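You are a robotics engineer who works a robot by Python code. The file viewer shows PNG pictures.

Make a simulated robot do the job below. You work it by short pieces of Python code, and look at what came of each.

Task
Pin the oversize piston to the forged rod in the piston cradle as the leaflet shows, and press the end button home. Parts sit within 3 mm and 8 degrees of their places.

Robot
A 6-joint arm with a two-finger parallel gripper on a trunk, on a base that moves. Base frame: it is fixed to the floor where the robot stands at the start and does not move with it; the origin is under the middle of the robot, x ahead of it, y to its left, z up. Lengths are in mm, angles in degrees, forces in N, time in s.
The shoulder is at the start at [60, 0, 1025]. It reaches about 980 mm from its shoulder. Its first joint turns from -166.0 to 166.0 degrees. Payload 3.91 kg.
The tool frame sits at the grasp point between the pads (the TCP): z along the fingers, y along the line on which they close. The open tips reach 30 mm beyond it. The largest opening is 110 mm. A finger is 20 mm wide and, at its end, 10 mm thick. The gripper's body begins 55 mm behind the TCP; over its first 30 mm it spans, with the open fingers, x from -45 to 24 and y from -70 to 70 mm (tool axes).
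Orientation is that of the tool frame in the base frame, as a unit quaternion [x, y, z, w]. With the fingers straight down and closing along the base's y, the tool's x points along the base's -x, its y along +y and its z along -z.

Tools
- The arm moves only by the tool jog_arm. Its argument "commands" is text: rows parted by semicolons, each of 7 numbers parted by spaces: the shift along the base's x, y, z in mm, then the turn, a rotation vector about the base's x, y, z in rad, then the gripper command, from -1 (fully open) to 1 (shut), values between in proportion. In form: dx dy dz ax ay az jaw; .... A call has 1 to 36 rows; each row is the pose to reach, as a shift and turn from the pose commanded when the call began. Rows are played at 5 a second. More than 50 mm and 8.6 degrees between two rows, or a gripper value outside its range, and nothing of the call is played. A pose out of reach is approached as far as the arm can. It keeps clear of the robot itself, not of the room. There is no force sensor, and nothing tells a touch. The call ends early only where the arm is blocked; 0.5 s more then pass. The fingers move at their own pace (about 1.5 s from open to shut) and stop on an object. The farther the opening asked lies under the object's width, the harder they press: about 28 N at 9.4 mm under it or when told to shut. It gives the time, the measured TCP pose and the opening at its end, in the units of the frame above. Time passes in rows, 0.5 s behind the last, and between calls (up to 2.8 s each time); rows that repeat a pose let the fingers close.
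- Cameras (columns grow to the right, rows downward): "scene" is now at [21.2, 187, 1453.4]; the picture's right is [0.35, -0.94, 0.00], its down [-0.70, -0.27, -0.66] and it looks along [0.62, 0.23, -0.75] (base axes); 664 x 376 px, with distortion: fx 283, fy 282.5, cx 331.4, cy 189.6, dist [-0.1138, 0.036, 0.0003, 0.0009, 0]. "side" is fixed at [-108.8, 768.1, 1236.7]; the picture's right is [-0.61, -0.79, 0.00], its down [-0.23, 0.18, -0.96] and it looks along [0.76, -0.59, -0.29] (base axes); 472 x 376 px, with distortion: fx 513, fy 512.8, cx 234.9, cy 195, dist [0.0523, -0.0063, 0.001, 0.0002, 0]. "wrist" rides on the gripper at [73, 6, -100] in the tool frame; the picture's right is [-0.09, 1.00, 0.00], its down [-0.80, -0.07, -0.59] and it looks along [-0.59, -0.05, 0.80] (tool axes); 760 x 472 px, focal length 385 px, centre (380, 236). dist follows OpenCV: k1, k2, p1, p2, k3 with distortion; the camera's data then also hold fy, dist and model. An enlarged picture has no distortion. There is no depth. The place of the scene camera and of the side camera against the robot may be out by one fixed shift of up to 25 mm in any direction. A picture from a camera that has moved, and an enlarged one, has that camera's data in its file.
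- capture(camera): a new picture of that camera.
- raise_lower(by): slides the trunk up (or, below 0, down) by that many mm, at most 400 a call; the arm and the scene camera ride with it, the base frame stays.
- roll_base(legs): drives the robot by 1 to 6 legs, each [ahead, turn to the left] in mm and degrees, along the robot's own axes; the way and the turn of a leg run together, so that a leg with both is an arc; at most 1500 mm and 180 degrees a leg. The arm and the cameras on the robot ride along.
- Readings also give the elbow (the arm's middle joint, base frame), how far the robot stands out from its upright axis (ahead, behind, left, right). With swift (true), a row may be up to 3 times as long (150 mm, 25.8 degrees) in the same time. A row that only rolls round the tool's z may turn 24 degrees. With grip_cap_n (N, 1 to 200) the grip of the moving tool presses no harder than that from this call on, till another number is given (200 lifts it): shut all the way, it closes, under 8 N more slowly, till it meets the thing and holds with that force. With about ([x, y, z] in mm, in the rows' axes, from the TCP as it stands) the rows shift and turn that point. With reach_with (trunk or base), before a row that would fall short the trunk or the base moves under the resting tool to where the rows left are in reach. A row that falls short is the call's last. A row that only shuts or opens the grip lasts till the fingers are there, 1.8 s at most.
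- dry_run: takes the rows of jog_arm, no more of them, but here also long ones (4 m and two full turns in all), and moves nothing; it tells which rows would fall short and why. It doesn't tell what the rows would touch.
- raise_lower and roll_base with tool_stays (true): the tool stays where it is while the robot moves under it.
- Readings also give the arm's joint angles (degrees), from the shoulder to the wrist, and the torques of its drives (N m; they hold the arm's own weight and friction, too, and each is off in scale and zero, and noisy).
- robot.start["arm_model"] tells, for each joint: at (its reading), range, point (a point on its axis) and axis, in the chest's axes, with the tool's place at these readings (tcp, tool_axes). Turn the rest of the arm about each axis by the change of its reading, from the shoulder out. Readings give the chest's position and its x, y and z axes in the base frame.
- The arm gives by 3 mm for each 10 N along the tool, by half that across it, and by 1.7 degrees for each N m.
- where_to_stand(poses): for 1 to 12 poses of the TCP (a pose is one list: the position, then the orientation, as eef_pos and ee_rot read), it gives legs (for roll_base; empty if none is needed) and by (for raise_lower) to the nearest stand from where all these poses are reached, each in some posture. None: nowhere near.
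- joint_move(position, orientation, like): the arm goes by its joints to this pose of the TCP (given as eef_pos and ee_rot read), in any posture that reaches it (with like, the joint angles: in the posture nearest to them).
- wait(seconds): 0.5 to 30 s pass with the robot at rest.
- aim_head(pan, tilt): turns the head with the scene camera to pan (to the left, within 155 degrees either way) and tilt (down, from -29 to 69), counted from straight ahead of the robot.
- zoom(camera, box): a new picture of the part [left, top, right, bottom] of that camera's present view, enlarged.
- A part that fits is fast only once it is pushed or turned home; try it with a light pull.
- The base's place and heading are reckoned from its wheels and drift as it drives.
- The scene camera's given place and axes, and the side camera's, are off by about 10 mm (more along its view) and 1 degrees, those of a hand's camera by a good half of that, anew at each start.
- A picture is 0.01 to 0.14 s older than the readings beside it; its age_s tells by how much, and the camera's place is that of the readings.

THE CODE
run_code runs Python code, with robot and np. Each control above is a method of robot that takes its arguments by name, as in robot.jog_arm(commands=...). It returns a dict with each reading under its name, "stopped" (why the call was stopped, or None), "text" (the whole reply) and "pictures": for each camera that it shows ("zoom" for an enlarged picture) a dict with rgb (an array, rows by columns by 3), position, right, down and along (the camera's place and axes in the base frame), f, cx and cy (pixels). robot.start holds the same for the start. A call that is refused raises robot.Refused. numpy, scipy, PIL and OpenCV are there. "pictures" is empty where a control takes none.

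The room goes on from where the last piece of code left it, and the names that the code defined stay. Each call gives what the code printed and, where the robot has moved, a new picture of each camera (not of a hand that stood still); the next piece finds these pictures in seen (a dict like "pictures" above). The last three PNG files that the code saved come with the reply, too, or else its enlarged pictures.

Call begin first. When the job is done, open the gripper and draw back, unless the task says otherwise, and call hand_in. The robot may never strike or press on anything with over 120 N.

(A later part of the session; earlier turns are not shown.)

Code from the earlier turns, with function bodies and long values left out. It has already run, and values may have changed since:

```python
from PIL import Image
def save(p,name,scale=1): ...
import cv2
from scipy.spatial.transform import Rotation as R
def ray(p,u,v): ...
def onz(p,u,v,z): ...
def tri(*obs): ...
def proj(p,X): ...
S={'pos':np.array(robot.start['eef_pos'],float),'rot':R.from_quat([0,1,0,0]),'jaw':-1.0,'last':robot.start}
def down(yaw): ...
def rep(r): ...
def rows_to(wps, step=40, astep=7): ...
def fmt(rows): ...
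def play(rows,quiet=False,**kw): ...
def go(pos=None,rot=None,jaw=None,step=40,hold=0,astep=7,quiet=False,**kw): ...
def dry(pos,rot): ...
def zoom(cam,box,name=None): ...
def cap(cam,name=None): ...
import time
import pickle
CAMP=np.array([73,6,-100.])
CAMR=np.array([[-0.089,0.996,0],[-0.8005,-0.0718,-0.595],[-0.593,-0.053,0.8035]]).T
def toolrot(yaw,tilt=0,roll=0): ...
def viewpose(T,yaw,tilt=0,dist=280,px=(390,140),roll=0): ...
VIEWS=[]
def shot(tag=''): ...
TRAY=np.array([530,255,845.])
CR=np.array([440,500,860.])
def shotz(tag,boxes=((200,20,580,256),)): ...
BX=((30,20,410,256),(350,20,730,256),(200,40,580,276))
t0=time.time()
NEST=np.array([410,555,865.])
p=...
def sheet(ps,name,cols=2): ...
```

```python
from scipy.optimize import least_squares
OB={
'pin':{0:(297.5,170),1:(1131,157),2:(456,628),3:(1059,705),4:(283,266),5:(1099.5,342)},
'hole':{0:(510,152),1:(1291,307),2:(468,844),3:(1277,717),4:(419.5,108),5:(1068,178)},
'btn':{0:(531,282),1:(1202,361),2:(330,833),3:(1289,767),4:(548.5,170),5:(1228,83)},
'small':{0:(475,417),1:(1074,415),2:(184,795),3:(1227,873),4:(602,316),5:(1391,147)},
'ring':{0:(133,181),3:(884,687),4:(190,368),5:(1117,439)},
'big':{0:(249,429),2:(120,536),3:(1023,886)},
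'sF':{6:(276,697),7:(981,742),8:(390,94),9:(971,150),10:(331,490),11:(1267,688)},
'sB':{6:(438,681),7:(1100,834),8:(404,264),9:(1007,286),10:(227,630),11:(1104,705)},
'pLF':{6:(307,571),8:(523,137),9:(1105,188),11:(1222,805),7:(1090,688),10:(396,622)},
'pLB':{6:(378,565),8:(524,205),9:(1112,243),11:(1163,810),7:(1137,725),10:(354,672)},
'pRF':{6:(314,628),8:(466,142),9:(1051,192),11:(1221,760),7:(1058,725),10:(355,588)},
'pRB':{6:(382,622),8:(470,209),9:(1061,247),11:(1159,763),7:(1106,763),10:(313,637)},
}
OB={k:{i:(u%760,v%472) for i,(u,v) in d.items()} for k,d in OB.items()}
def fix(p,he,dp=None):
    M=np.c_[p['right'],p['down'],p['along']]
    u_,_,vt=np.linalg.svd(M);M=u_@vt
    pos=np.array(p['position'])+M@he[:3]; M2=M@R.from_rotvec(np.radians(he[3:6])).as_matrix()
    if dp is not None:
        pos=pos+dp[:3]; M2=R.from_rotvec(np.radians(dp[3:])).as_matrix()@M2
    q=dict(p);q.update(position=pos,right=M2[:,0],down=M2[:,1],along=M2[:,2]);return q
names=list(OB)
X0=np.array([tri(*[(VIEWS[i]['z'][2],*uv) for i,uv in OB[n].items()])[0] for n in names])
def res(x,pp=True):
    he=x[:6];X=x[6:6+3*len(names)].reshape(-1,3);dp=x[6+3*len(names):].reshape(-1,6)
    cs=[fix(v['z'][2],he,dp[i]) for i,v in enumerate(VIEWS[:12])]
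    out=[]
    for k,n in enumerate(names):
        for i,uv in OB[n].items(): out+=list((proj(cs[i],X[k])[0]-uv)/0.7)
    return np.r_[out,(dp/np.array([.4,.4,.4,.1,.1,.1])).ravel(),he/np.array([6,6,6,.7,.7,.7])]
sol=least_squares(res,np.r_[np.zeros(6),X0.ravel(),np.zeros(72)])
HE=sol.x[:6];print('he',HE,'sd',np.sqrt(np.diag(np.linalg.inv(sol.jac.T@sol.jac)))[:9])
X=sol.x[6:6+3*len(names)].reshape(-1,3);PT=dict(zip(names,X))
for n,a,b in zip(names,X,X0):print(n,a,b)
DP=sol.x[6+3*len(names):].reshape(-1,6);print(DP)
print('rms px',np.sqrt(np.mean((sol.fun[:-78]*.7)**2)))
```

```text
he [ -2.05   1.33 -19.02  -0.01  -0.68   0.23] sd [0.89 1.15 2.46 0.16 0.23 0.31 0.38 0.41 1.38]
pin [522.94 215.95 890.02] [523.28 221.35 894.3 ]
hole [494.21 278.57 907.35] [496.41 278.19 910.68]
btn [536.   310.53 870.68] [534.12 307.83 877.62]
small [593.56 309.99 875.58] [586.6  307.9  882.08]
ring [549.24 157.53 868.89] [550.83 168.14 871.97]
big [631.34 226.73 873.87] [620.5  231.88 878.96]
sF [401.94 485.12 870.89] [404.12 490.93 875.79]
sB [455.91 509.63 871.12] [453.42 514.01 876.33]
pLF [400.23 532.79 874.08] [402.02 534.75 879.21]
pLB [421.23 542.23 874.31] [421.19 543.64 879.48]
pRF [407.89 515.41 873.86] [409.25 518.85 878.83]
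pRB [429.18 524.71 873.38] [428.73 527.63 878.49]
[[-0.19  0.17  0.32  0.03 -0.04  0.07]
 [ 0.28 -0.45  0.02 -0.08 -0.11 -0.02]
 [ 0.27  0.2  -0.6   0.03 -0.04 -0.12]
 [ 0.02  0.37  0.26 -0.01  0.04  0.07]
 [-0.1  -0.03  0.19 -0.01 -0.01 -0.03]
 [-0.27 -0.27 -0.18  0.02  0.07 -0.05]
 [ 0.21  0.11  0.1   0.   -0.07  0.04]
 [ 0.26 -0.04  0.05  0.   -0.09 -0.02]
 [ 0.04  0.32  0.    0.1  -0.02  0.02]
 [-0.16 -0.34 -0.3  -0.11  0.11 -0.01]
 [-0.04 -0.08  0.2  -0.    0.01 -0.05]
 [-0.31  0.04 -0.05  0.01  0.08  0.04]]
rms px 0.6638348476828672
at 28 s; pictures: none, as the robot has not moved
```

```python
def toolpose(p):
    # tool pose from the given camera pose
    M=np.c_[p['right'],p['down'],p['along']]; u_,_,vt=np.linalg.svd(M);M=u_@vt
    Rt=M@CAMR.T; return np.array(p['position'])-Rt@CAMP,Rt
# refine nominal mount from readings
Rs=[];ps=[]
for v in VIEWS:
    Rt=R.from_quat(v['q']).as_matrix();M=np.c_[v['right'],v['down'],v['along']]
    Rs.append(Rt.T@M);ps.append(Rt.T@(v['position']-np.array(v['eef'])))
CAMR=R.from_matrix(np.array(Rs)).mean().as_matrix();CAMP=np.mean(ps,0);print(CAMP,np.std(ps,0));print(CAMR.round(4).tolist())
v=VIEWS[0];t,Rt=toolpose(v)
tips=np.array([[10,-55,30],[-10,-55,30],[10,55,30],[-10,55,30.]])
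for he in (np.zeros(6),HE): print(proj(fix(v['z'][2],he),t+tips@Rt.T))
def res2(x):
    he=x[:6];X=x[6:6+3*len(names)].reshape(-1,3);dp=x[6+3*len(names):-1].reshape(-1,6)
    cs=[fix(v['z'][2],he,dp[i]) for i,v in enumerate(VIEWS[:12])]
    for c in cs:c['f']=c['f']*(1+x[-1])
    out=[]
    for k,n in enumerate(names):
        for i,uv in OB[n].items(): out+=list((proj(cs[i],X[k])[0]-uv)/0.7)
    return np.r_[out,(dp/np.array([.4,.4,.4,.1,.1,.1])).ravel(),he/np.array([6,6,20,.7,.7,.7])]
s2=least_squares(res2,np.r_[sol.x,0]);sd=np.sqrt(np.diag(np.linalg.inv(s2.jac.T@s2.jac)))
print(s2.x[:9],s2.x[-1],sd[:9],sd[-1],s2.cost,sol.cost)
zoom('wrist',[170,160,330,280],'a.png');zoom('wrist',[470,140,630,260],'b.png')
```

```text
[ 72.76   6.48 -99.9 ] [0.8  0.95 0.61]
[[-0.0882, -0.8011, -0.592], [0.9961, -0.0703, -0.0533], [0.001, -0.5944, 0.8042]]
[[ 64.62 271.84]
 [ 95.6  359.66]
 [659.17 223.92]
 [644.7  318.9 ]]
[[118.1  280.78]
 [142.92 358.17]
 [642.84 235.69]
 [632.04 319.51]]
[ -2.23   2.1  -20.57  -0.07  -0.65   0.19 522.88 215.56 890.88] -0.008150656081690447 [0.89 1.2  3.56 0.17 0.23 0.31 0.39 0.43 1.41] 0.009952928598002704 72.24351292555488 77.97227566330203
at 28 s; pictures: a.png, b.png
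```

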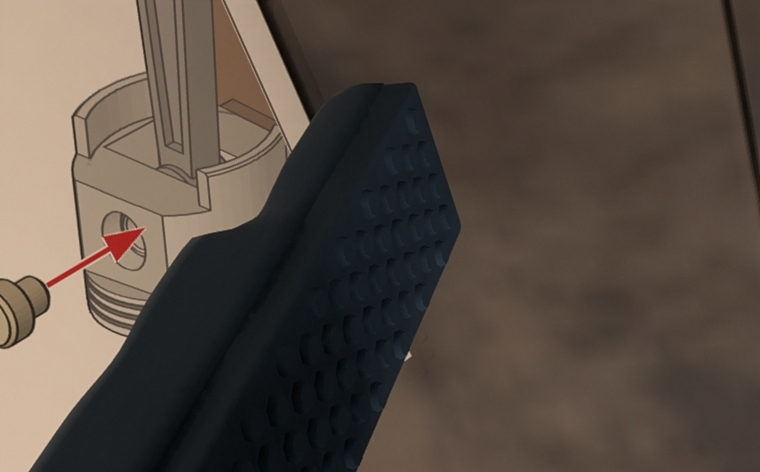

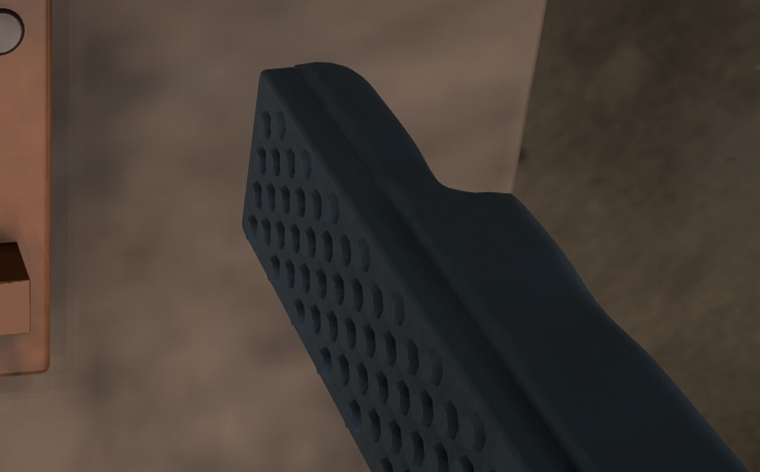

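```python
za=zoom('wrist',[170,160,330,280]);zb=zoom('wrist',[470,140,630,260])
FO=[(za,(413.5,82),(1,-1)),(za,(462,229),(-1,-1)),(zb,(261.5,70),(1,1)),(zb,(242,229),(-1,1))]
def res3(x):
    he=x[:6];hw,op,tz=x[-3:]
    base=res(x[:-3])[:-6]
    out=[]
    for p,uv,(sx,sy) in FO:
        t,Rt=toolpose(p);out+=list((proj(fix(p,he),t+Rt@np.array([sx*hw,sy*op,tz]))[0]-uv)/2.)
    return np.r_[base,out,(hw-10)/.7,(op-55)/.2,(tz-30)/.6,he/np.array([6,6,20,.7,.7,.7])]
s3=least_squares(res3,np.r_[sol.x,10,55,30]);sd=np.sqrt(np.diag(np.linalg.inv(s3.jac.T@s3.jac)))
HE=s3.x[:6];print(HE,sd[:9],s3.x[-3:],s3.cost,s3.fun[-17:])
X=s3.x[6:6+3*len(names)].reshape(-1,3);PT=dict(zip(names,X));DP=s3.x[6+3*len(names):-3].reshape(-1,6)
for n in names:print(n,PT[n])
d=PT['sB']-PT['sF'];print(np.degrees(np.arctan2(d[1],d[0])),np.linalg.norm(d))
d=PT['big']-PT['small'];print('rod',np.degrees(np.arctan2(d[1],d[0]))+90,np.linalg.norm(d))
print('pad',(PT['pLF']+PT['pLB']+PT['pRF']+PT['pRB'])/4)
```

```text
[ -1.19   1.7  -19.69   0.01  -0.85   0.35] [0.42 0.6  0.81 0.14 0.12 0.1  0.31 0.3  0.94] [ 9.7  55.06 29.96] 74.13205136051015 [ 0.47  0.03  0.11  0.    0.13 -0.11  0.12  0.18 -0.43  0.28 -0.06 -0.2
  0.28 -0.98  0.01 -1.21  0.5 ]
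pin [522.8  216.02 890.46]
hole [494.24 278.82 907.78]
btn [536.2  310.65 871.04]
small [593.81 309.93 875.96]
ring [548.96 157.39 869.27]
big [631.39 226.43 874.29]
sF [401.77 485.22 871.18]
sB [455.91 509.61 871.42]
pLF [400.22 532.98 874.34]
pLB [421.28 542.37 874.59]
pRF [407.84 515.54 874.14]
pRB [429.19 524.79 873.66]
24.25463512216274 59.37439480675383
rod 24.230436942844506 91.5811482820816
pad [414.63 528.92 874.18]
at 28 s; pictures: 082_zoom.png, 083_zoom.png
```

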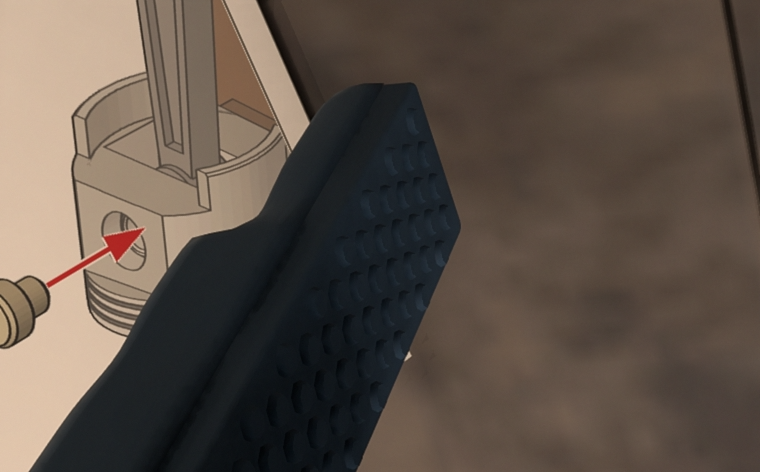

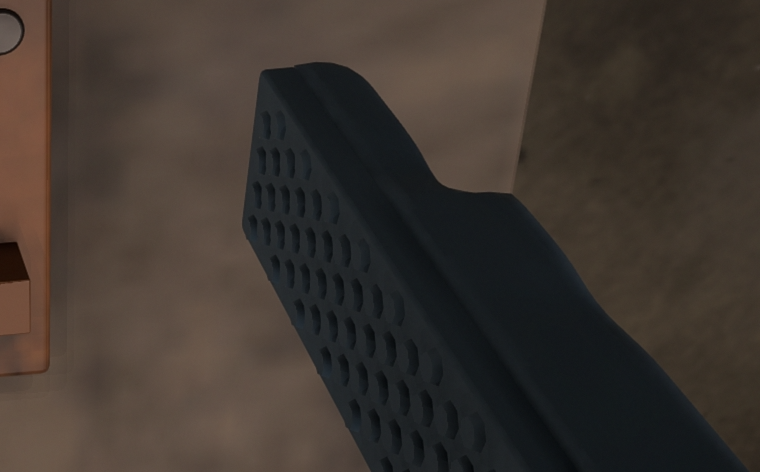

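```python
YAW=24.25
O=np.array([414.63,528.92,0]);Uv=np.array([np.sin(np.radians(YAW)),-np.cos(np.radians(YAW)),0]);Vv=np.array([np.cos(np.radians(YAW)),np.sin(np.radians(YAW)),0]);Zv=np.array([0,0,1.])
BM=np.c_[Uv,Vv,Zv]
def W(b): return O+np.asarray(b,float)@BM.T
def B(w): return (np.asarray(w,float)-O)@BM
for n in names:print(n,B(PT[n]))
def C(i,k=2): 
    v=VIEWS[i]; return fix(v['z'][k] if k is not None else v,HE,DP[i] if i<len(DP) else None)
sa=zoom('side',[198,245,278,308],'a.png');sb=zoom('side',[175,235,255,298],'b.png');sc_=zoom('side',[75,285,195,376],'c.png')
```

```text
pin [329.72 -29.89 890.46]
hole [260.73 -30.13 907.78]
btn [248.94  21.2  871.04]
small [273.26  73.43 875.96]
ring [393.92 -30.12 869.27]
big [364.83  73.39 874.29]
sF [ 34.57 -29.67 871.18]
sB [ 34.56  29.7  871.42]
pLF [ -9.62 -11.47 874.34]
pLB [ -9.53  11.59 874.59]
pRF [  9.41 -11.69 874.14]
pRB [  9.74  11.58 873.66]
at 28 s; pictures: a.png, b.png, c.png
```

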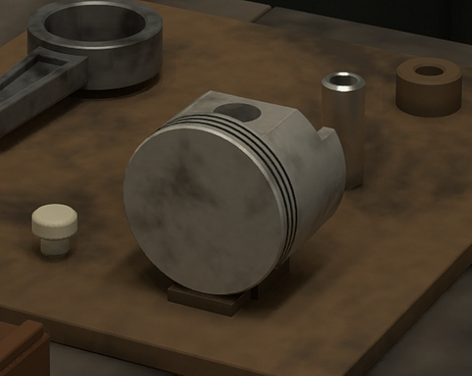

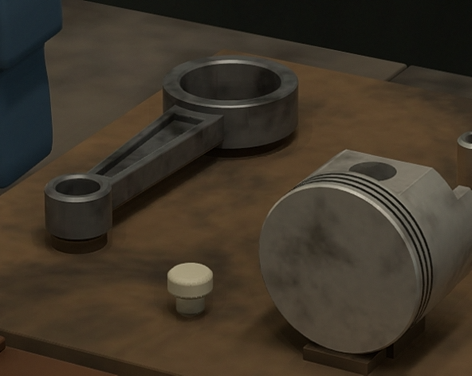

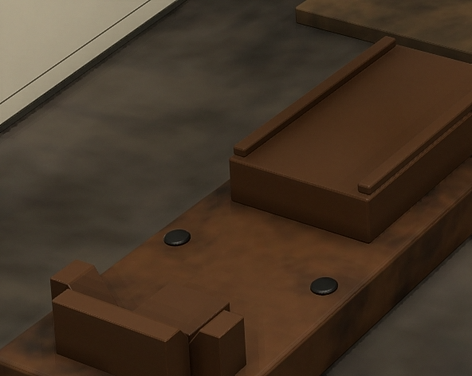

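```python
def wz(target,half=45,name=None,p=None,aspect=760/472):
    # zoom on a world point; half = half-height of box in mm at the target
    if p is None: p=cap('wrist')
    c=fix(p,HE);uv=proj(c,target)[0];dist=(np.array(target)-c['position'])@c['along']
    h=max(half*385.1/dist,39.4);w=h*aspect
    u=np.clip(uv[0],w,760-w);v=np.clip(uv[1],h,472-h)
    z=zoom('wrist',[round(u-w),round(v-h),round(u+w),round(v+h)],name)
    return fix(z,HE)
CAMP2=CAMP+CAMR@HE[:3];CAMR2=CAMR@R.from_rotvec(np.radians(HE[3:])).as_matrix();print(CAMP2,CAMR2)
def viewpose(T,yaw,tilt=0,dist=280,px=(390,140),roll=0):
    rot=toolrot(yaw,tilt,roll);M=rot.as_matrix()
    d=np.array([(px[0]-380)/385.1,(px[1]-236)/385.1,1]);d/=np.linalg.norm(d)
    cam=np.array(T)-dist*(M@CAMR2@d)
    return cam-M@CAMP2,rot
N={}
T=W([-10,0,880])
pos,rot=viewpose(T,YAW+90,-10,235);print(B(pos))
go(pos,rot,hold=3);N['n114']=wz(T,35,'a.png')
pos,rot=viewpose(W([30,0,880]),YAW,-20,240);print(B(pos))
go(pos,rot,hold=3);N['n24']=wz(T,35,'b.png');N['b24']=wz(W([115,0,885]),48,'c.png')
```

```text
[  83.16    6.22 -116.74] [[-0.1  -0.8  -0.59]
 [ 0.99 -0.08 -0.07]
 [ 0.01 -0.59  0.8 ]]
[ 13.89   0.95 977.73]
t 29.4 pos [422.2, 516.4, 975.5] cmd [421.2  516.65 977.73] rot err [-0.01 -0.15 -0.17] w 109.8 stopped None
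[ 30.84 -43.87 975.79]
t 32.7 pos [387.8, 481.6, 974.9] cmd [387.3  482.78 975.79] rot err [-0.12 -0.16 -0.13] w 109.8 stopped None
at 33 s; pictures: scene, wrist, side, a.png, b.png, c.png
```

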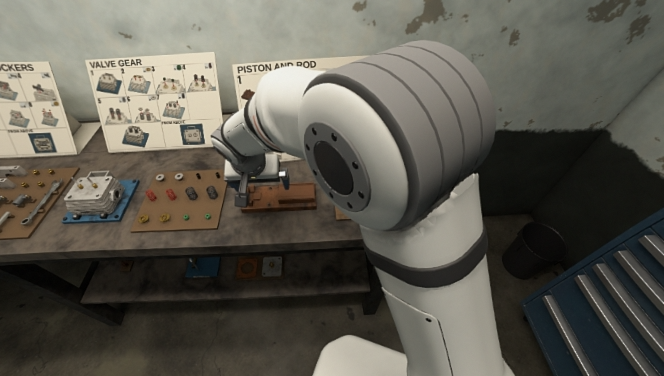

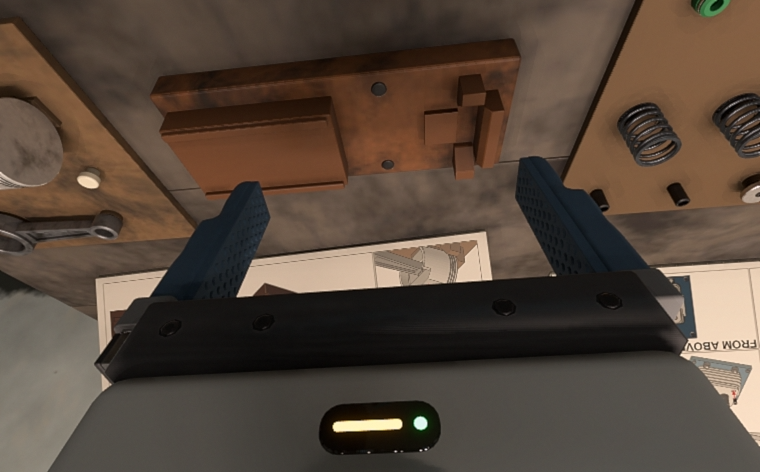

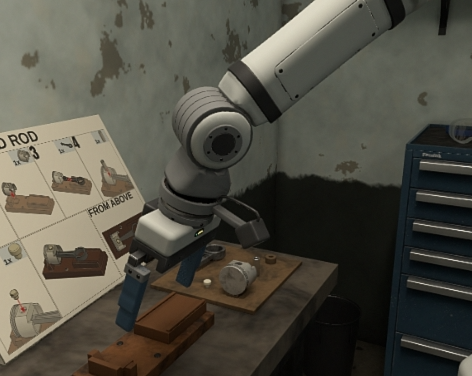

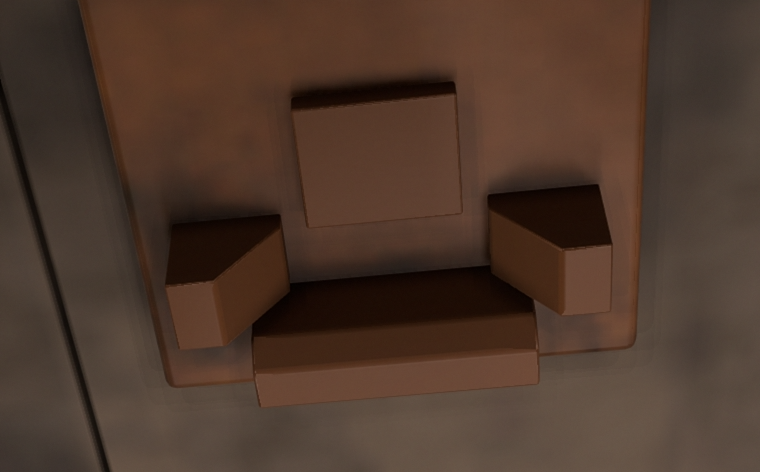

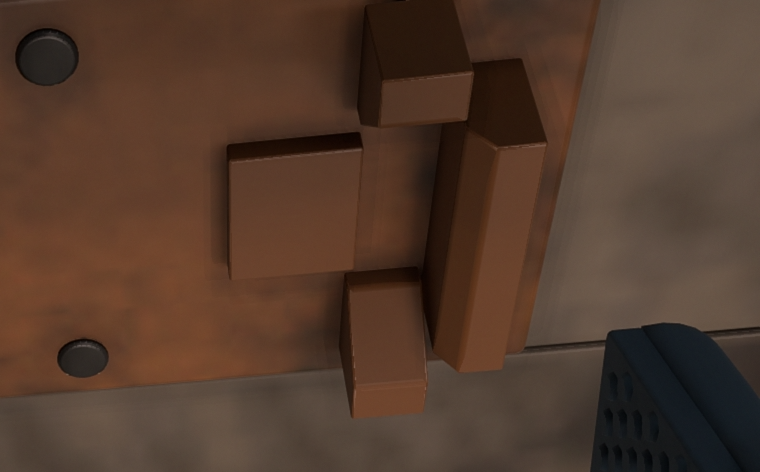

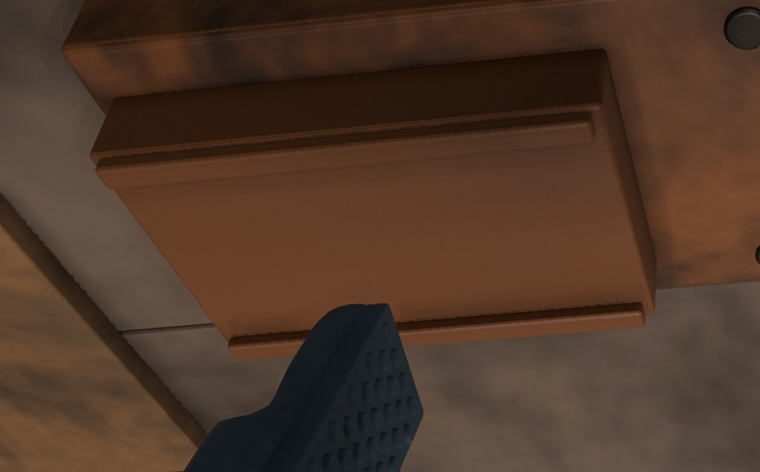

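```python
def tb(name,*obs):
    X,e=tri(*obs);print(name,B(X),e);return B(X)
a,b=N['n114'],N['n24']
for n,p1,p2 in [('Fpost top inR',(563,250),(380,127)),('Fpost top outR',(611,245),(381,81)),('Fpost top outL',(611,312),(472,72)),('Fpost top inL',(565,316),(467,121)),('Fpost base outR',(599,185),(366,5)),
 ('Bpost base inR',(281,215),(345,273)),('Bpost base inL',(289,290),(417,267)),('Bpost top inR',(214,282),(355,390)),('Bpost top inL',(222,346),(425,385)),('Bpost top outR',(166,286),(352,417)),
 ('wall top FR',(538,350),(497,149)),('wall top FL',(538,384),(546,144)),('wall top BR',(256,374),(459,372)),('wall ch F',(536,312),(468,128)),('wall ch B',(253,337),(434,350)),
 ('pad RB',(292,110),(230,279)),('pad RF',(456,94),(228,160)),('pad LF',(461,213),(362,147)),('pad LB',(308,227),(353,270))]:
    tb(n,(a,*p1),(b,*p2))
c=N['b24']
tb('bed top LF',(c,601,103),(C(8),310,108),(C(6),289,782-472))
tb('railF top L out',(c,592,121),(C(8),302,111),(C(6),290,791-472))
tb('railF top L in',(c,594,137),(C(8),303,124),(C(6),303,790-472))
tb('railB top L in',(c,643,311),(C(8),320,265),(C(6),428,778-472))
tb('railB top L out',(c,644,324),(C(8),322,277),(C(6),441,777-472))
tb('bed top RF',(c,91,157),(C(8),28,140))
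print(B(onz(c,606,49,870)))
print('piston')
for n,p0,p5,p2 in [('RF',(477,110),(1029,213),(507,817)),('LF',(543,104),(1016,149),(507,868)),('LB',(546,191),(1110,139),(430,874)),('RB',(481,197),(1115,202),(428,822))]:
    tb(n,(C(0),*p0),(C(5),p5[0]-760,p5[1]),(C(2),p2[0],p2[1]-472))
```

```text
Fpost top inR [ -7.64 -26.21 889.21] [1.15 1.15]
Fpost top outR [ -7.43 -33.06 889.03] [1.36 1.36]
Fpost top outL [-18.79 -33.28 889.29] [1.32 1.32]
Fpost top inL [-18.69 -26.41 889.84] [1.04 1.04]
Fpost base outR [ -7.56 -33.3  873.19] [1.25 1.25]
Bpost base inR [ -7.5   14.34 873.41] [1.19 1.19]
Bpost base inL [-19.36  14.35 874.35] [2.05 2.05]
Bpost top inR [ -7.43  23.77 889.72] [1.05 1.05]
Bpost top inL [-18.61  24.34 889.58] [1.24 1.24]
Bpost top outR [ -7.54  30.78 889.28] [1.16 1.16]
wall top FR [-23.05 -22.37 891.27] [1.28 1.28]
wall top FL [-29.45 -22.32 891.18] [1.3 1.3]
wall top BR [-22.98  19.83 891.47] [1.14 1.14]
wall ch F [-19.91 -22.5  886.49] [1.08 1.08]
wall ch B [-20.01  20.01 886.25] [1.14 1.14]
pad RB [ 11.    10.3  876.62] [1.19 1.19]
pad RF [ 11.11 -12.76 876.68] [1.31 1.31]
pad LF [ -8.03 -12.58 876.44] [1.29 1.29]
pad LB [ -7.93  10.32 876.96] [1.04 1.04]
bed top LF [ 62.27 -28.17 886.  ] [1.24 0.99 0.28]
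railF top L out [ 64.14 -27.62 889.79] [0.96 0.52 0.46]
railF top L in [ 64.66 -23.26 888.82] [1.07 0.82 0.44]
railB top L in [ 64.14  23.38 889.71] [1.01 0.33 0.72]
railB top L out [ 64.37  27.94 889.37] [1.36 0.75 0.71]
bed top RF [158.05 -28.05 887.34] [0.81 0.81]
[ 63.49 -27.49 870.  ]
piston
RF [270.25 -43.44 908.23] [0.17 0.13 0.11]
LF [250.37 -43.38 908.82] [0.13 0.13 0.08]
LB [250.07 -16.73 908.54] [0.64 0.49 0.17]
RB [270.01 -17.1  906.85] [0.11 0.04 0.07]
at 33 s; pictures: none, as the robot has not moved
```

```python
def unfix(q):
    M2=np.c_[q['right'],q['down'],q['along']];M=M2@R.from_rotvec(np.radians(HE[3:6])).as_matrix().T
    p=dict(q);p.update(position=q['position']-M@HE[:3],right=M[:,0],down=M[:,1],along=M[:,2]);return p
RAW={k:unfix(v) for k,v in N.items()}
# observations: (point name, view id, raw picture, uv)
OBS=[(n,i,VIEWS[i]['z'][2],uv) for n in OB for i,uv in OB[n].items()]
for n,p1,p2 in [('FinR',(563,250),(380,127)),('FoutR',(611,245),(381,81)),('FoutL',(611,312),(472,72)),('FinL',(565,316),(467,121)),
 ('BbinR',(281,215),(345,273)),('BinR',(214,282),(355,390)),('BinL',(222,346),(425,385)),('BoutR',(166,286),(352,417)),
 ('wFR',(538,350),(497,149)),('wFL',(538,384),(546,144)),('wBR',(256,374),(459,372)),('wcF',(536,312),(468,128)),('wcB',(253,337),(434,350)),
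 ('pRB',(292,110),(230,279)),('pRF',(456,94),(228,160)),('pLF',(461,213),(362,147)),('pLB',(308,227),(353,270))]:
    OBS+= [(n,12,RAW['n114'],p1),(n,13,RAW['n24'],p2)]
OBS+=[('sF',13,RAW['n24'],(47,58)),('sB',13,RAW['n24'],(83,358))]
def bundle(OBS,sp=0.6,sr=0.12,he0=None):
    nm=sorted({o[0] for o in OBS});ids=sorted({o[1] for o in OBS})
    X0=np.array([tri(*[(fix(o[2],HE),*o[3]) for o in OBS if o[0]==n])[0] for n in nm])
    grp={}
    for o in OBS: grp.setdefault((o[1],id(o[2])),[o[2],[],[]]); g=grp[(o[1],id(o[2]))]; g[1].append(nm.index(o[0])); g[2].append(o[3])
    def f(x):
        he=x[:6];hw,op,tz=x[6:9];X=x[9:9+3*len(nm)].reshape(-1,3);dp=x[9+3*len(nm):].reshape(-1,6);out=[]
        for (i,_),(p,ks,uv) in grp.items():
            out.append(((proj(fix(p,he,dp[ids.index(i)]),X[ks])-np.array(uv))/(0.7 if p['f']<1000 else 1.2)).ravel())
        for p,uv,(sx,sy) in FO:
            t,Rt=toolpose(p);out.append((proj(fix(p,he),t+Rt@np.array([sx*hw,sy*op,tz]))[0]-uv)/2.)
        return np.r_[np.concatenate(out),(dp/np.array([sp]*3+[sr]*3)).ravel(),(hw-10)/.7,(op-55)/.2,(tz-30)/.6,he/np.array([6,6,20,.7,.7,.7])]
    s=least_squares(f,np.r_[HE,10,55,30,X0.ravel(),np.zeros(6*len(ids))])
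    sd=np.sqrt(np.diag(np.linalg.inv(s.jac.T@s.jac)))
    print('he',s.x[:9],'sd',sd[:12],'cost',s.cost,'dof',len(s.fun)-len(s.x))
    return s.x[:6],dict(zip(nm,s.x[9:9+3*len(nm)].reshape(-1,3))),dict(zip(ids,s.x[9+3*len(nm):].reshape(-1,6)))
he,PT2,DP2=bundle(OBS)
for k,v in DP2.items():print(k,v)
for k,v in PT2.items():print(k,B(v))
```

```text
he [ -1.     1.88 -19.99   0.04  -0.89   0.31   9.71  55.12  29.88] sd [0.44 0.57 0.8  0.14 0.13 0.1  0.13 0.19 0.56 0.39 0.44 1.04] cost 83.42959562373481 dof 139
0 [-0.26  0.17  0.45  0.01 -0.05  0.07]
1 [ 0.47 -0.6   0.05 -0.06 -0.11 -0.  ]
2 [ 0.43  0.36 -1.08  0.05 -0.01 -0.16]
3 [ 0.07  0.46  0.46 -0.05  0.05  0.08]
4 [-0.22 -0.09  0.33 -0.01 -0.02 -0.03]
5 [-0.49 -0.29 -0.21  0.02  0.04 -0.04]
6 [ 0.17 -0.06  0.22 -0.05 -0.04  0.05]
7 [ 0.36 -0.19  0.05 -0.01 -0.07 -0.03]
8 [ 0.03  0.23 -0.06  0.04 -0.01  0.03]
9 [-0.01 -0.52 -0.42 -0.12  0.07  0.02]
10 [ 0.02 -0.17  0.33 -0.   -0.   -0.06]
11 [-0.45  0.02 -0.14 -0.01  0.07  0.04]
12 [ 0.47 -0.46 -0.23 -0.06 -0.1   0.01]
13 [-0.57  1.16  0.25  0.13  0.06  0.05]
BbinR [ -8.87  15.5  871.24]
BinL [-20.12  25.56 887.64]
BinR [ -8.8   24.99 887.76]
BoutR [ -8.94  32.09 887.31]
FinL [-20.1  -25.78 888.01]
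FinR [ -8.91 -25.56 887.35]
FoutL [-20.17 -32.72 887.42]
FoutR [ -8.69 -32.48 887.14]
big [364.91  73.42 874.37]
btn [248.89  21.26 870.81]
hole [260.7  -30.14 907.68]
pLB [ -9.28  11.42 874.83]
pLF [ -9.36 -11.68 874.41]
pRB [  9.92  11.39 874.36]
pRF [  9.78 -11.84 874.39]
pin [329.81 -29.88 890.4 ]
ring [394.19 -30.1  869.13]
sB [ 34.77  29.56 871.49]
sF [ 34.81 -29.84 871.52]
small [273.24  73.57 875.77]
wBR [-24.53  20.97 889.57]
wFL [-30.97 -21.67 889.35]
wFR [-24.5  -21.71 889.44]
wcB [-21.53  21.18 884.26]
wcF [-21.34 -21.82 884.6 ]
at 33 s; pictures: none, as the robot has not moved
```

```python
HE=he;PT=PT2;DP=np.array([DP2[i] for i in range(12)])
CAMP2=CAMP+CAMR@HE[:3];CAMR2=CAMR@R.from_rotvec(np.radians(HE[3:])).as_matrix()
TP=W([262,-30,885]);TB=W([249,21,866]);TN=W([330,-30,875]);TR=W([325,73,868])
go(S['pos']+[0,0,30],quiet=True)
pos,rot=viewpose(W([285,-10,880]),YAW,-25,250);print(B(pos));pos[2]=max(pos[2],985)
go(pos+[0,0,20],rot,quiet=True);go(pos,rot,hold=3)
p=cap('wrist');N['p24']=wz(TP,40,'a.png',p);N['pin24']=wz(TN,25,'b.png',p);N['rod24']=wz(TR,45,'c.png',p)
```

```text
[285.6  -69.13 978.18]
t 36.0 pos [469.7, 236.9, 983.4] cmd [468.9  240.13 985.  ] rot err [-0.33  0.13  0.04] w 109.8 stopped None
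at 36 s; pictures: scene, wrist, side, a.png, b.png, c.png
```

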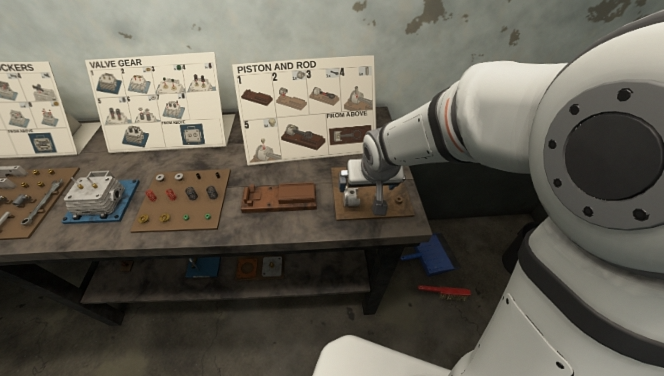

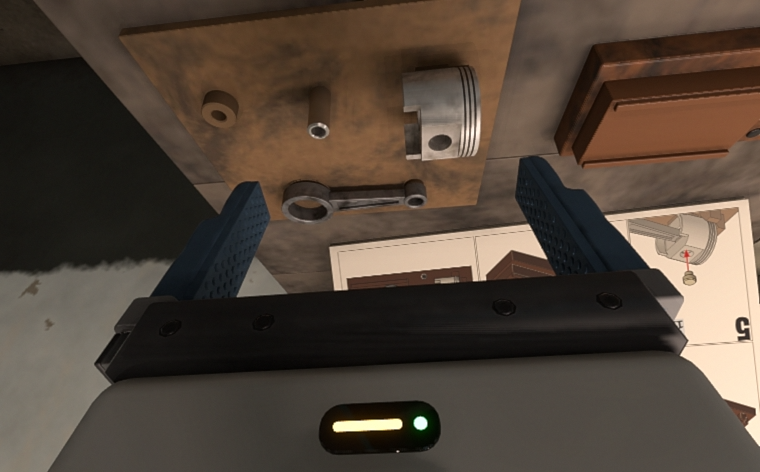

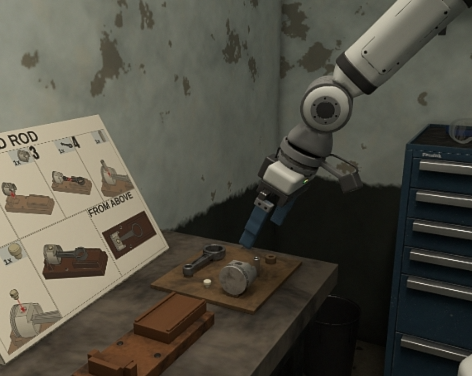

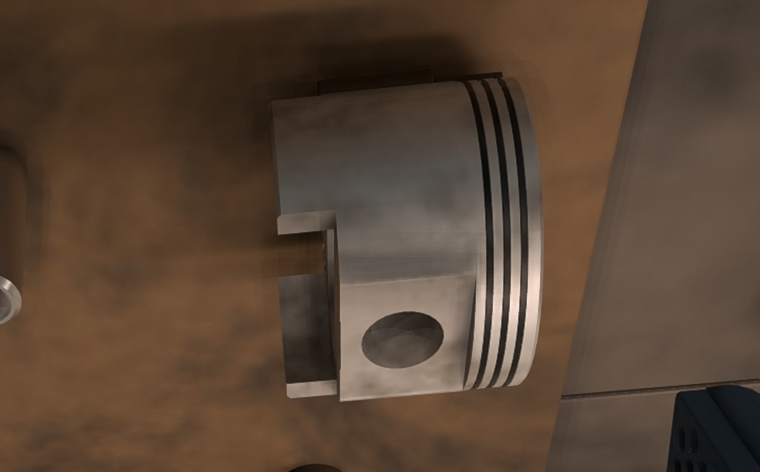

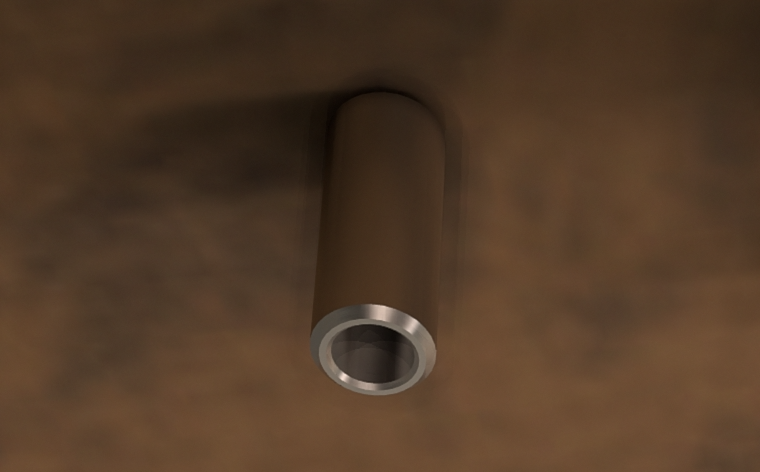

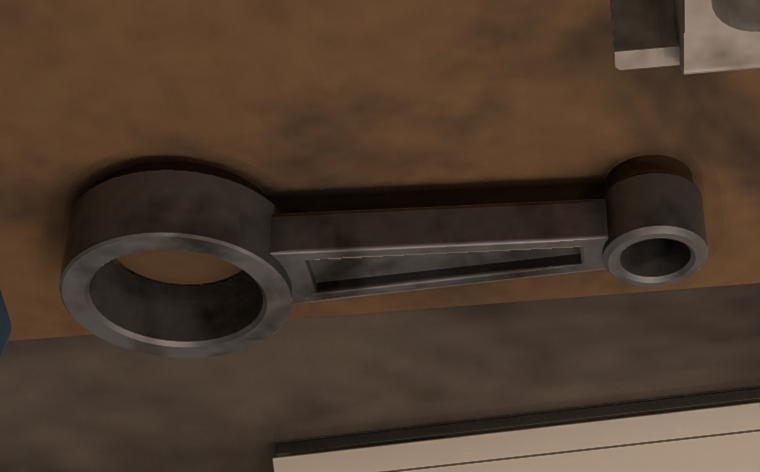

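```python
pos,rot=viewpose(W([262,-10,885]),YAW+90,-35,250);print(B(pos));pos[2]=max(pos[2],975)
go(S['pos']+[0,0,20],toolrot(YAW+45,-20),quiet=True)
go(pos+[0,0,20],rot,quiet=True);go(pos,rot,hold=3)
p=cap('wrist');N['p114']=wz(TP,36,'a.png',p);N['btn114']=wz(TB,20,'b.png',p);N['rod114']=wz(W([300,73,868]),40,'c.png',p)
```

```text
[337.28  -9.4  971.42]
t 40.5 pos [544.1, 216.9, 972.2] cmd [544.59 217.54 975.  ] rot err [ 0.26  0.06 -0.11] w 109.8 stopped None
at 41 s; pictures: scene, wrist, side, a.png, b.png, c.png
```

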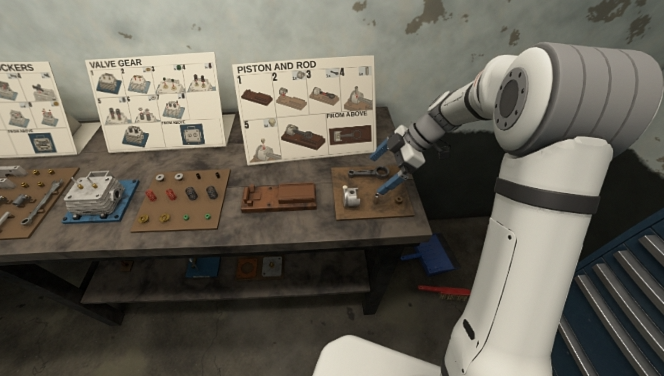

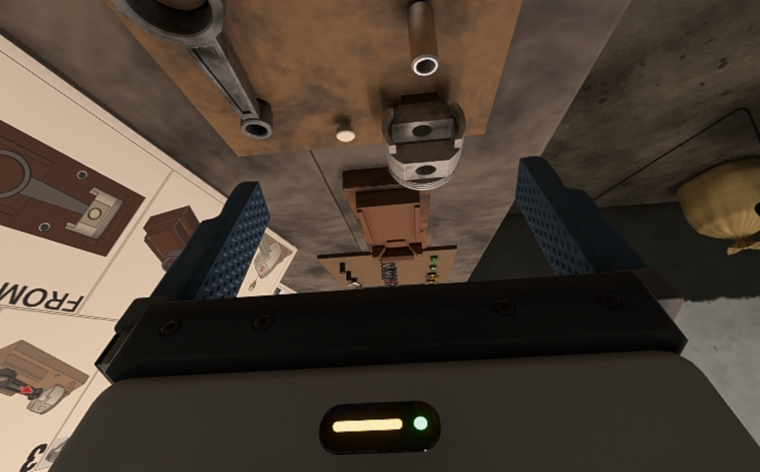

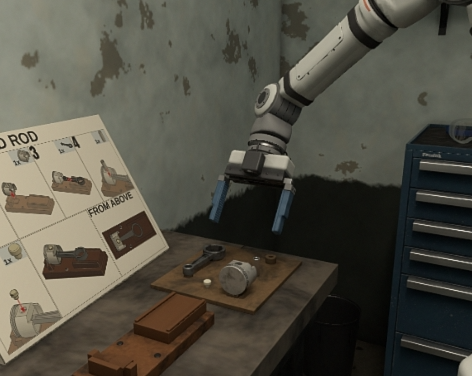

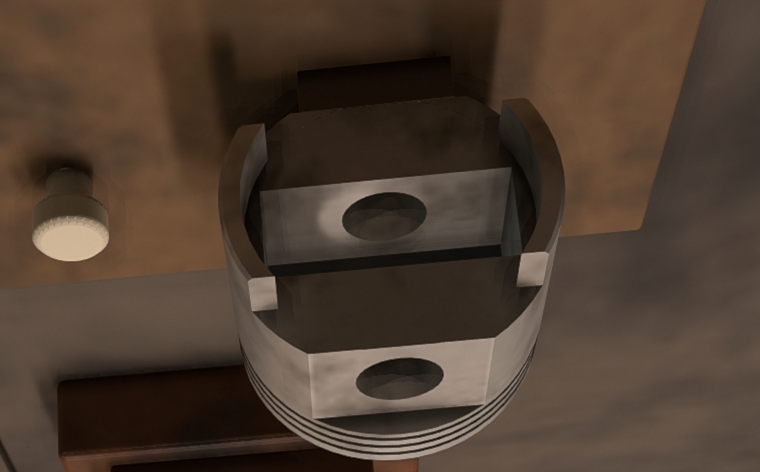

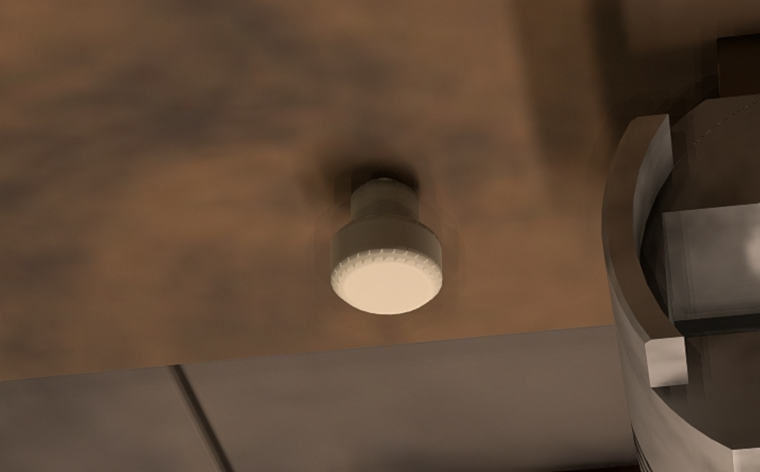

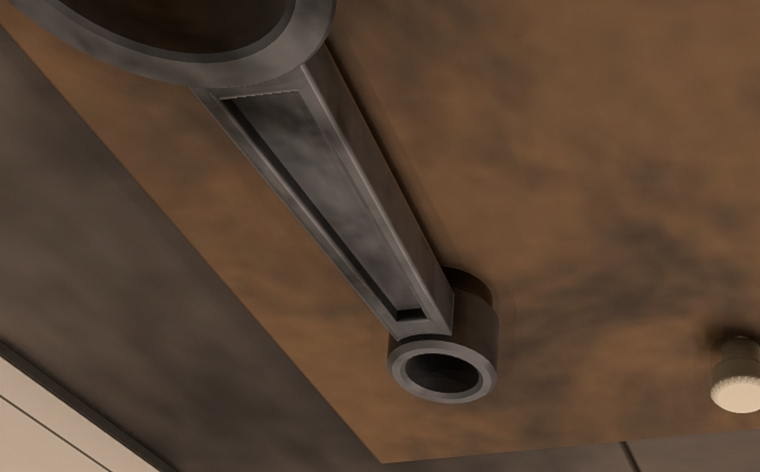

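```python
def onb(p,u,v,axis,val):
    o,d=ray(p,u,v);ob=B(o);db=d@BM;return ob+db*(val-ob[axis])/db[axis]
p=N['p114']
for n,uv in dict(RB=(308,354),RF=(495,338),LB=(313,418),LF=(487,403),hole=(400,378.5),hl=(356,381),hr=(444,375)).items():print(n,onb(p,*uv,2,907.7))
uf=(onb(p,308,354,2,907.7)[0]+onb(p,495,338,2,907.7)[0])/2
for n,uv in dict(ub_lowB=(276,277),ub_lowF=(519,256),lb_topB=(261,191),lb_topF=(511,168),lowflatB=(290,114),lowflatF=(465,97),stand=(299,71),stand2=(451,57)).items():print(n,onb(p,*uv,0,uf))
print('skirt', onb(p,219,197,0,uf+8.5),onb(p,565,185,0,uf+8.5))
p=N['p24']
for n,uv in dict(RF=(340,285),RB=(340,401),LF=(476,273),LB=(464,390),hole=(402.5,339.5),hl=(361,343),hr=(444,336)).items():print(n,onb(p,*uv,2,907.7))
print('crown top',onb(p,541,320,1,-30),'skirt end',onb(p,277,217,1,-51),onb(p,335,211,1,-51))
def circ(c,r,n=72,axis=2):
    t=np.linspace(0,2*np.pi,n+1);c=np.asarray(c,float)
    if axis==2: return c+np.c_[r*np.cos(t),r*np.sin(t),0*t]
    if axis==0: return c+np.c_[0*t,r*np.cos(t),r*np.sin(t)]
def overlay(p,curves,name=None,s=2,crop=None):
    im=cv2.resize(p['rgb'],None,fx=s,fy=s,interpolation=cv2.INTER_CUBIC)
    im=np.ascontiguousarray((255*(im/255.)**0.7).astype(np.uint8))
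    cols=[(0,255,0),(255,0,0),(0,200,255),(255,255,0),(255,0,255)]
    for i,c in enumerate(curves):
        uv=(proj(p,W(c))+0.5)*s-0.5
        cv2.polylines(im,[np.round(uv*16).astype(np.int32)],False,cols[i%5],1,cv2.LINE_AA,4)
    if crop is not None: im=im[crop[1]*s:crop[3]*s,crop[0]*s:crop[2]*s]
    if name: Image.fromarray(im).save(name)
    return im
p=N['pin24']; c=onb(p,373.5,353.5,2,890.4);print('pin',c,onb(p,311,352,2,889.4),onb(p,436,352,2,889.4),onb(p,331,354,2,890.4),onb(p,419,354,2,890.4))
overlay(p,[circ(c,5.5),circ(c-[0,0,1],6.5),circ(c-[0,0,32],6.5),circ(c-[0,0,33],5.5),circ(c,4.3)],'a.png',crop=(230,60,530,420))
p=N['btn114']; c=onb(p,387,287,2,870.8);print('btn',c,onb(p,331,270,2,869.5),onb(p,443,270,2,869.5))
overlay(p,[circ(c,5.2),circ(c-[0,0,1],6.3),circ(c-[0,0,6],6.3),circ(c-[0,0,12],4),circ(c-[0,0,13],3)],'b.png',s=3,crop=(280,140,500,340))
p=N['rod24']; c=onb(p,657.5,258.5,2,875.3);c2=onb(p,176,296,2,875.3);print('rod',c,c2)
overlay(p,[circ(c,7),circ(c-[0,0,1],10),circ(c-[0,0,14],10),circ(c2,15.5),circ(c2-[0,0,1],21),circ(c2-[0,0,14],21)],'c.png')
```

```text
RB [268.33 -17.6  907.7 ]
RF [268.34 -44.67 907.7 ]
LB [247.55 -17.71 907.7 ]
LF [247.77 -45.04 907.7 ]
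hole [258.36 -31.2  907.7 ]
hl [258.74 -24.55 907.7 ]
hr [258.3  -37.82 907.7 ]
ub_lowB [268.34 -13.7  894.44]
ub_lowF [268.34 -49.51 894.55]
lb_topB [268.34 -12.31 879.35]
lb_topF [268.34 -49.94 879.39]
lowflatB [268.34 -17.54 866.04]
lowflatF [268.34 -44.36 866.02]
stand [268.34 -19.42 858.29]
stand2 [268.34 -42.94 858.46]
skirt [276.84  -6.34 885.54] [276.84 -55.84 888.88]
RF [270.59 -42.68 907.7 ]
RB [270.58 -15.2  907.7 ]
LF [249.87 -42.57 907.7 ]
LB [249.46 -15.28 907.7 ]
hole [260.48 -29.22 907.7 ]
hl [267.18 -29.26 907.7 ]
hr [253.8  -29.17 907.7 ]
crown top [238.29 -30.   906.9 ] skirt end [279.52 -51.   900.84] [270.77 -51.   900.75]
pin [330.3  -28.75 890.4 ] [336.94 -28.78 889.4 ] [324.1  -27.13 889.4 ] [334.65 -29.23 890.4 ] [325.66 -28.08 890.4 ]
btn [246.32  20.63 870.8 ] [248.79  26.68 869.5 ] [246.74  14.   869.5 ]
rod [272.78  77.45 875.3 ] [365.58  77.24 875.3 ]
at 41 s; pictures: a.png, b.png, c.png
```

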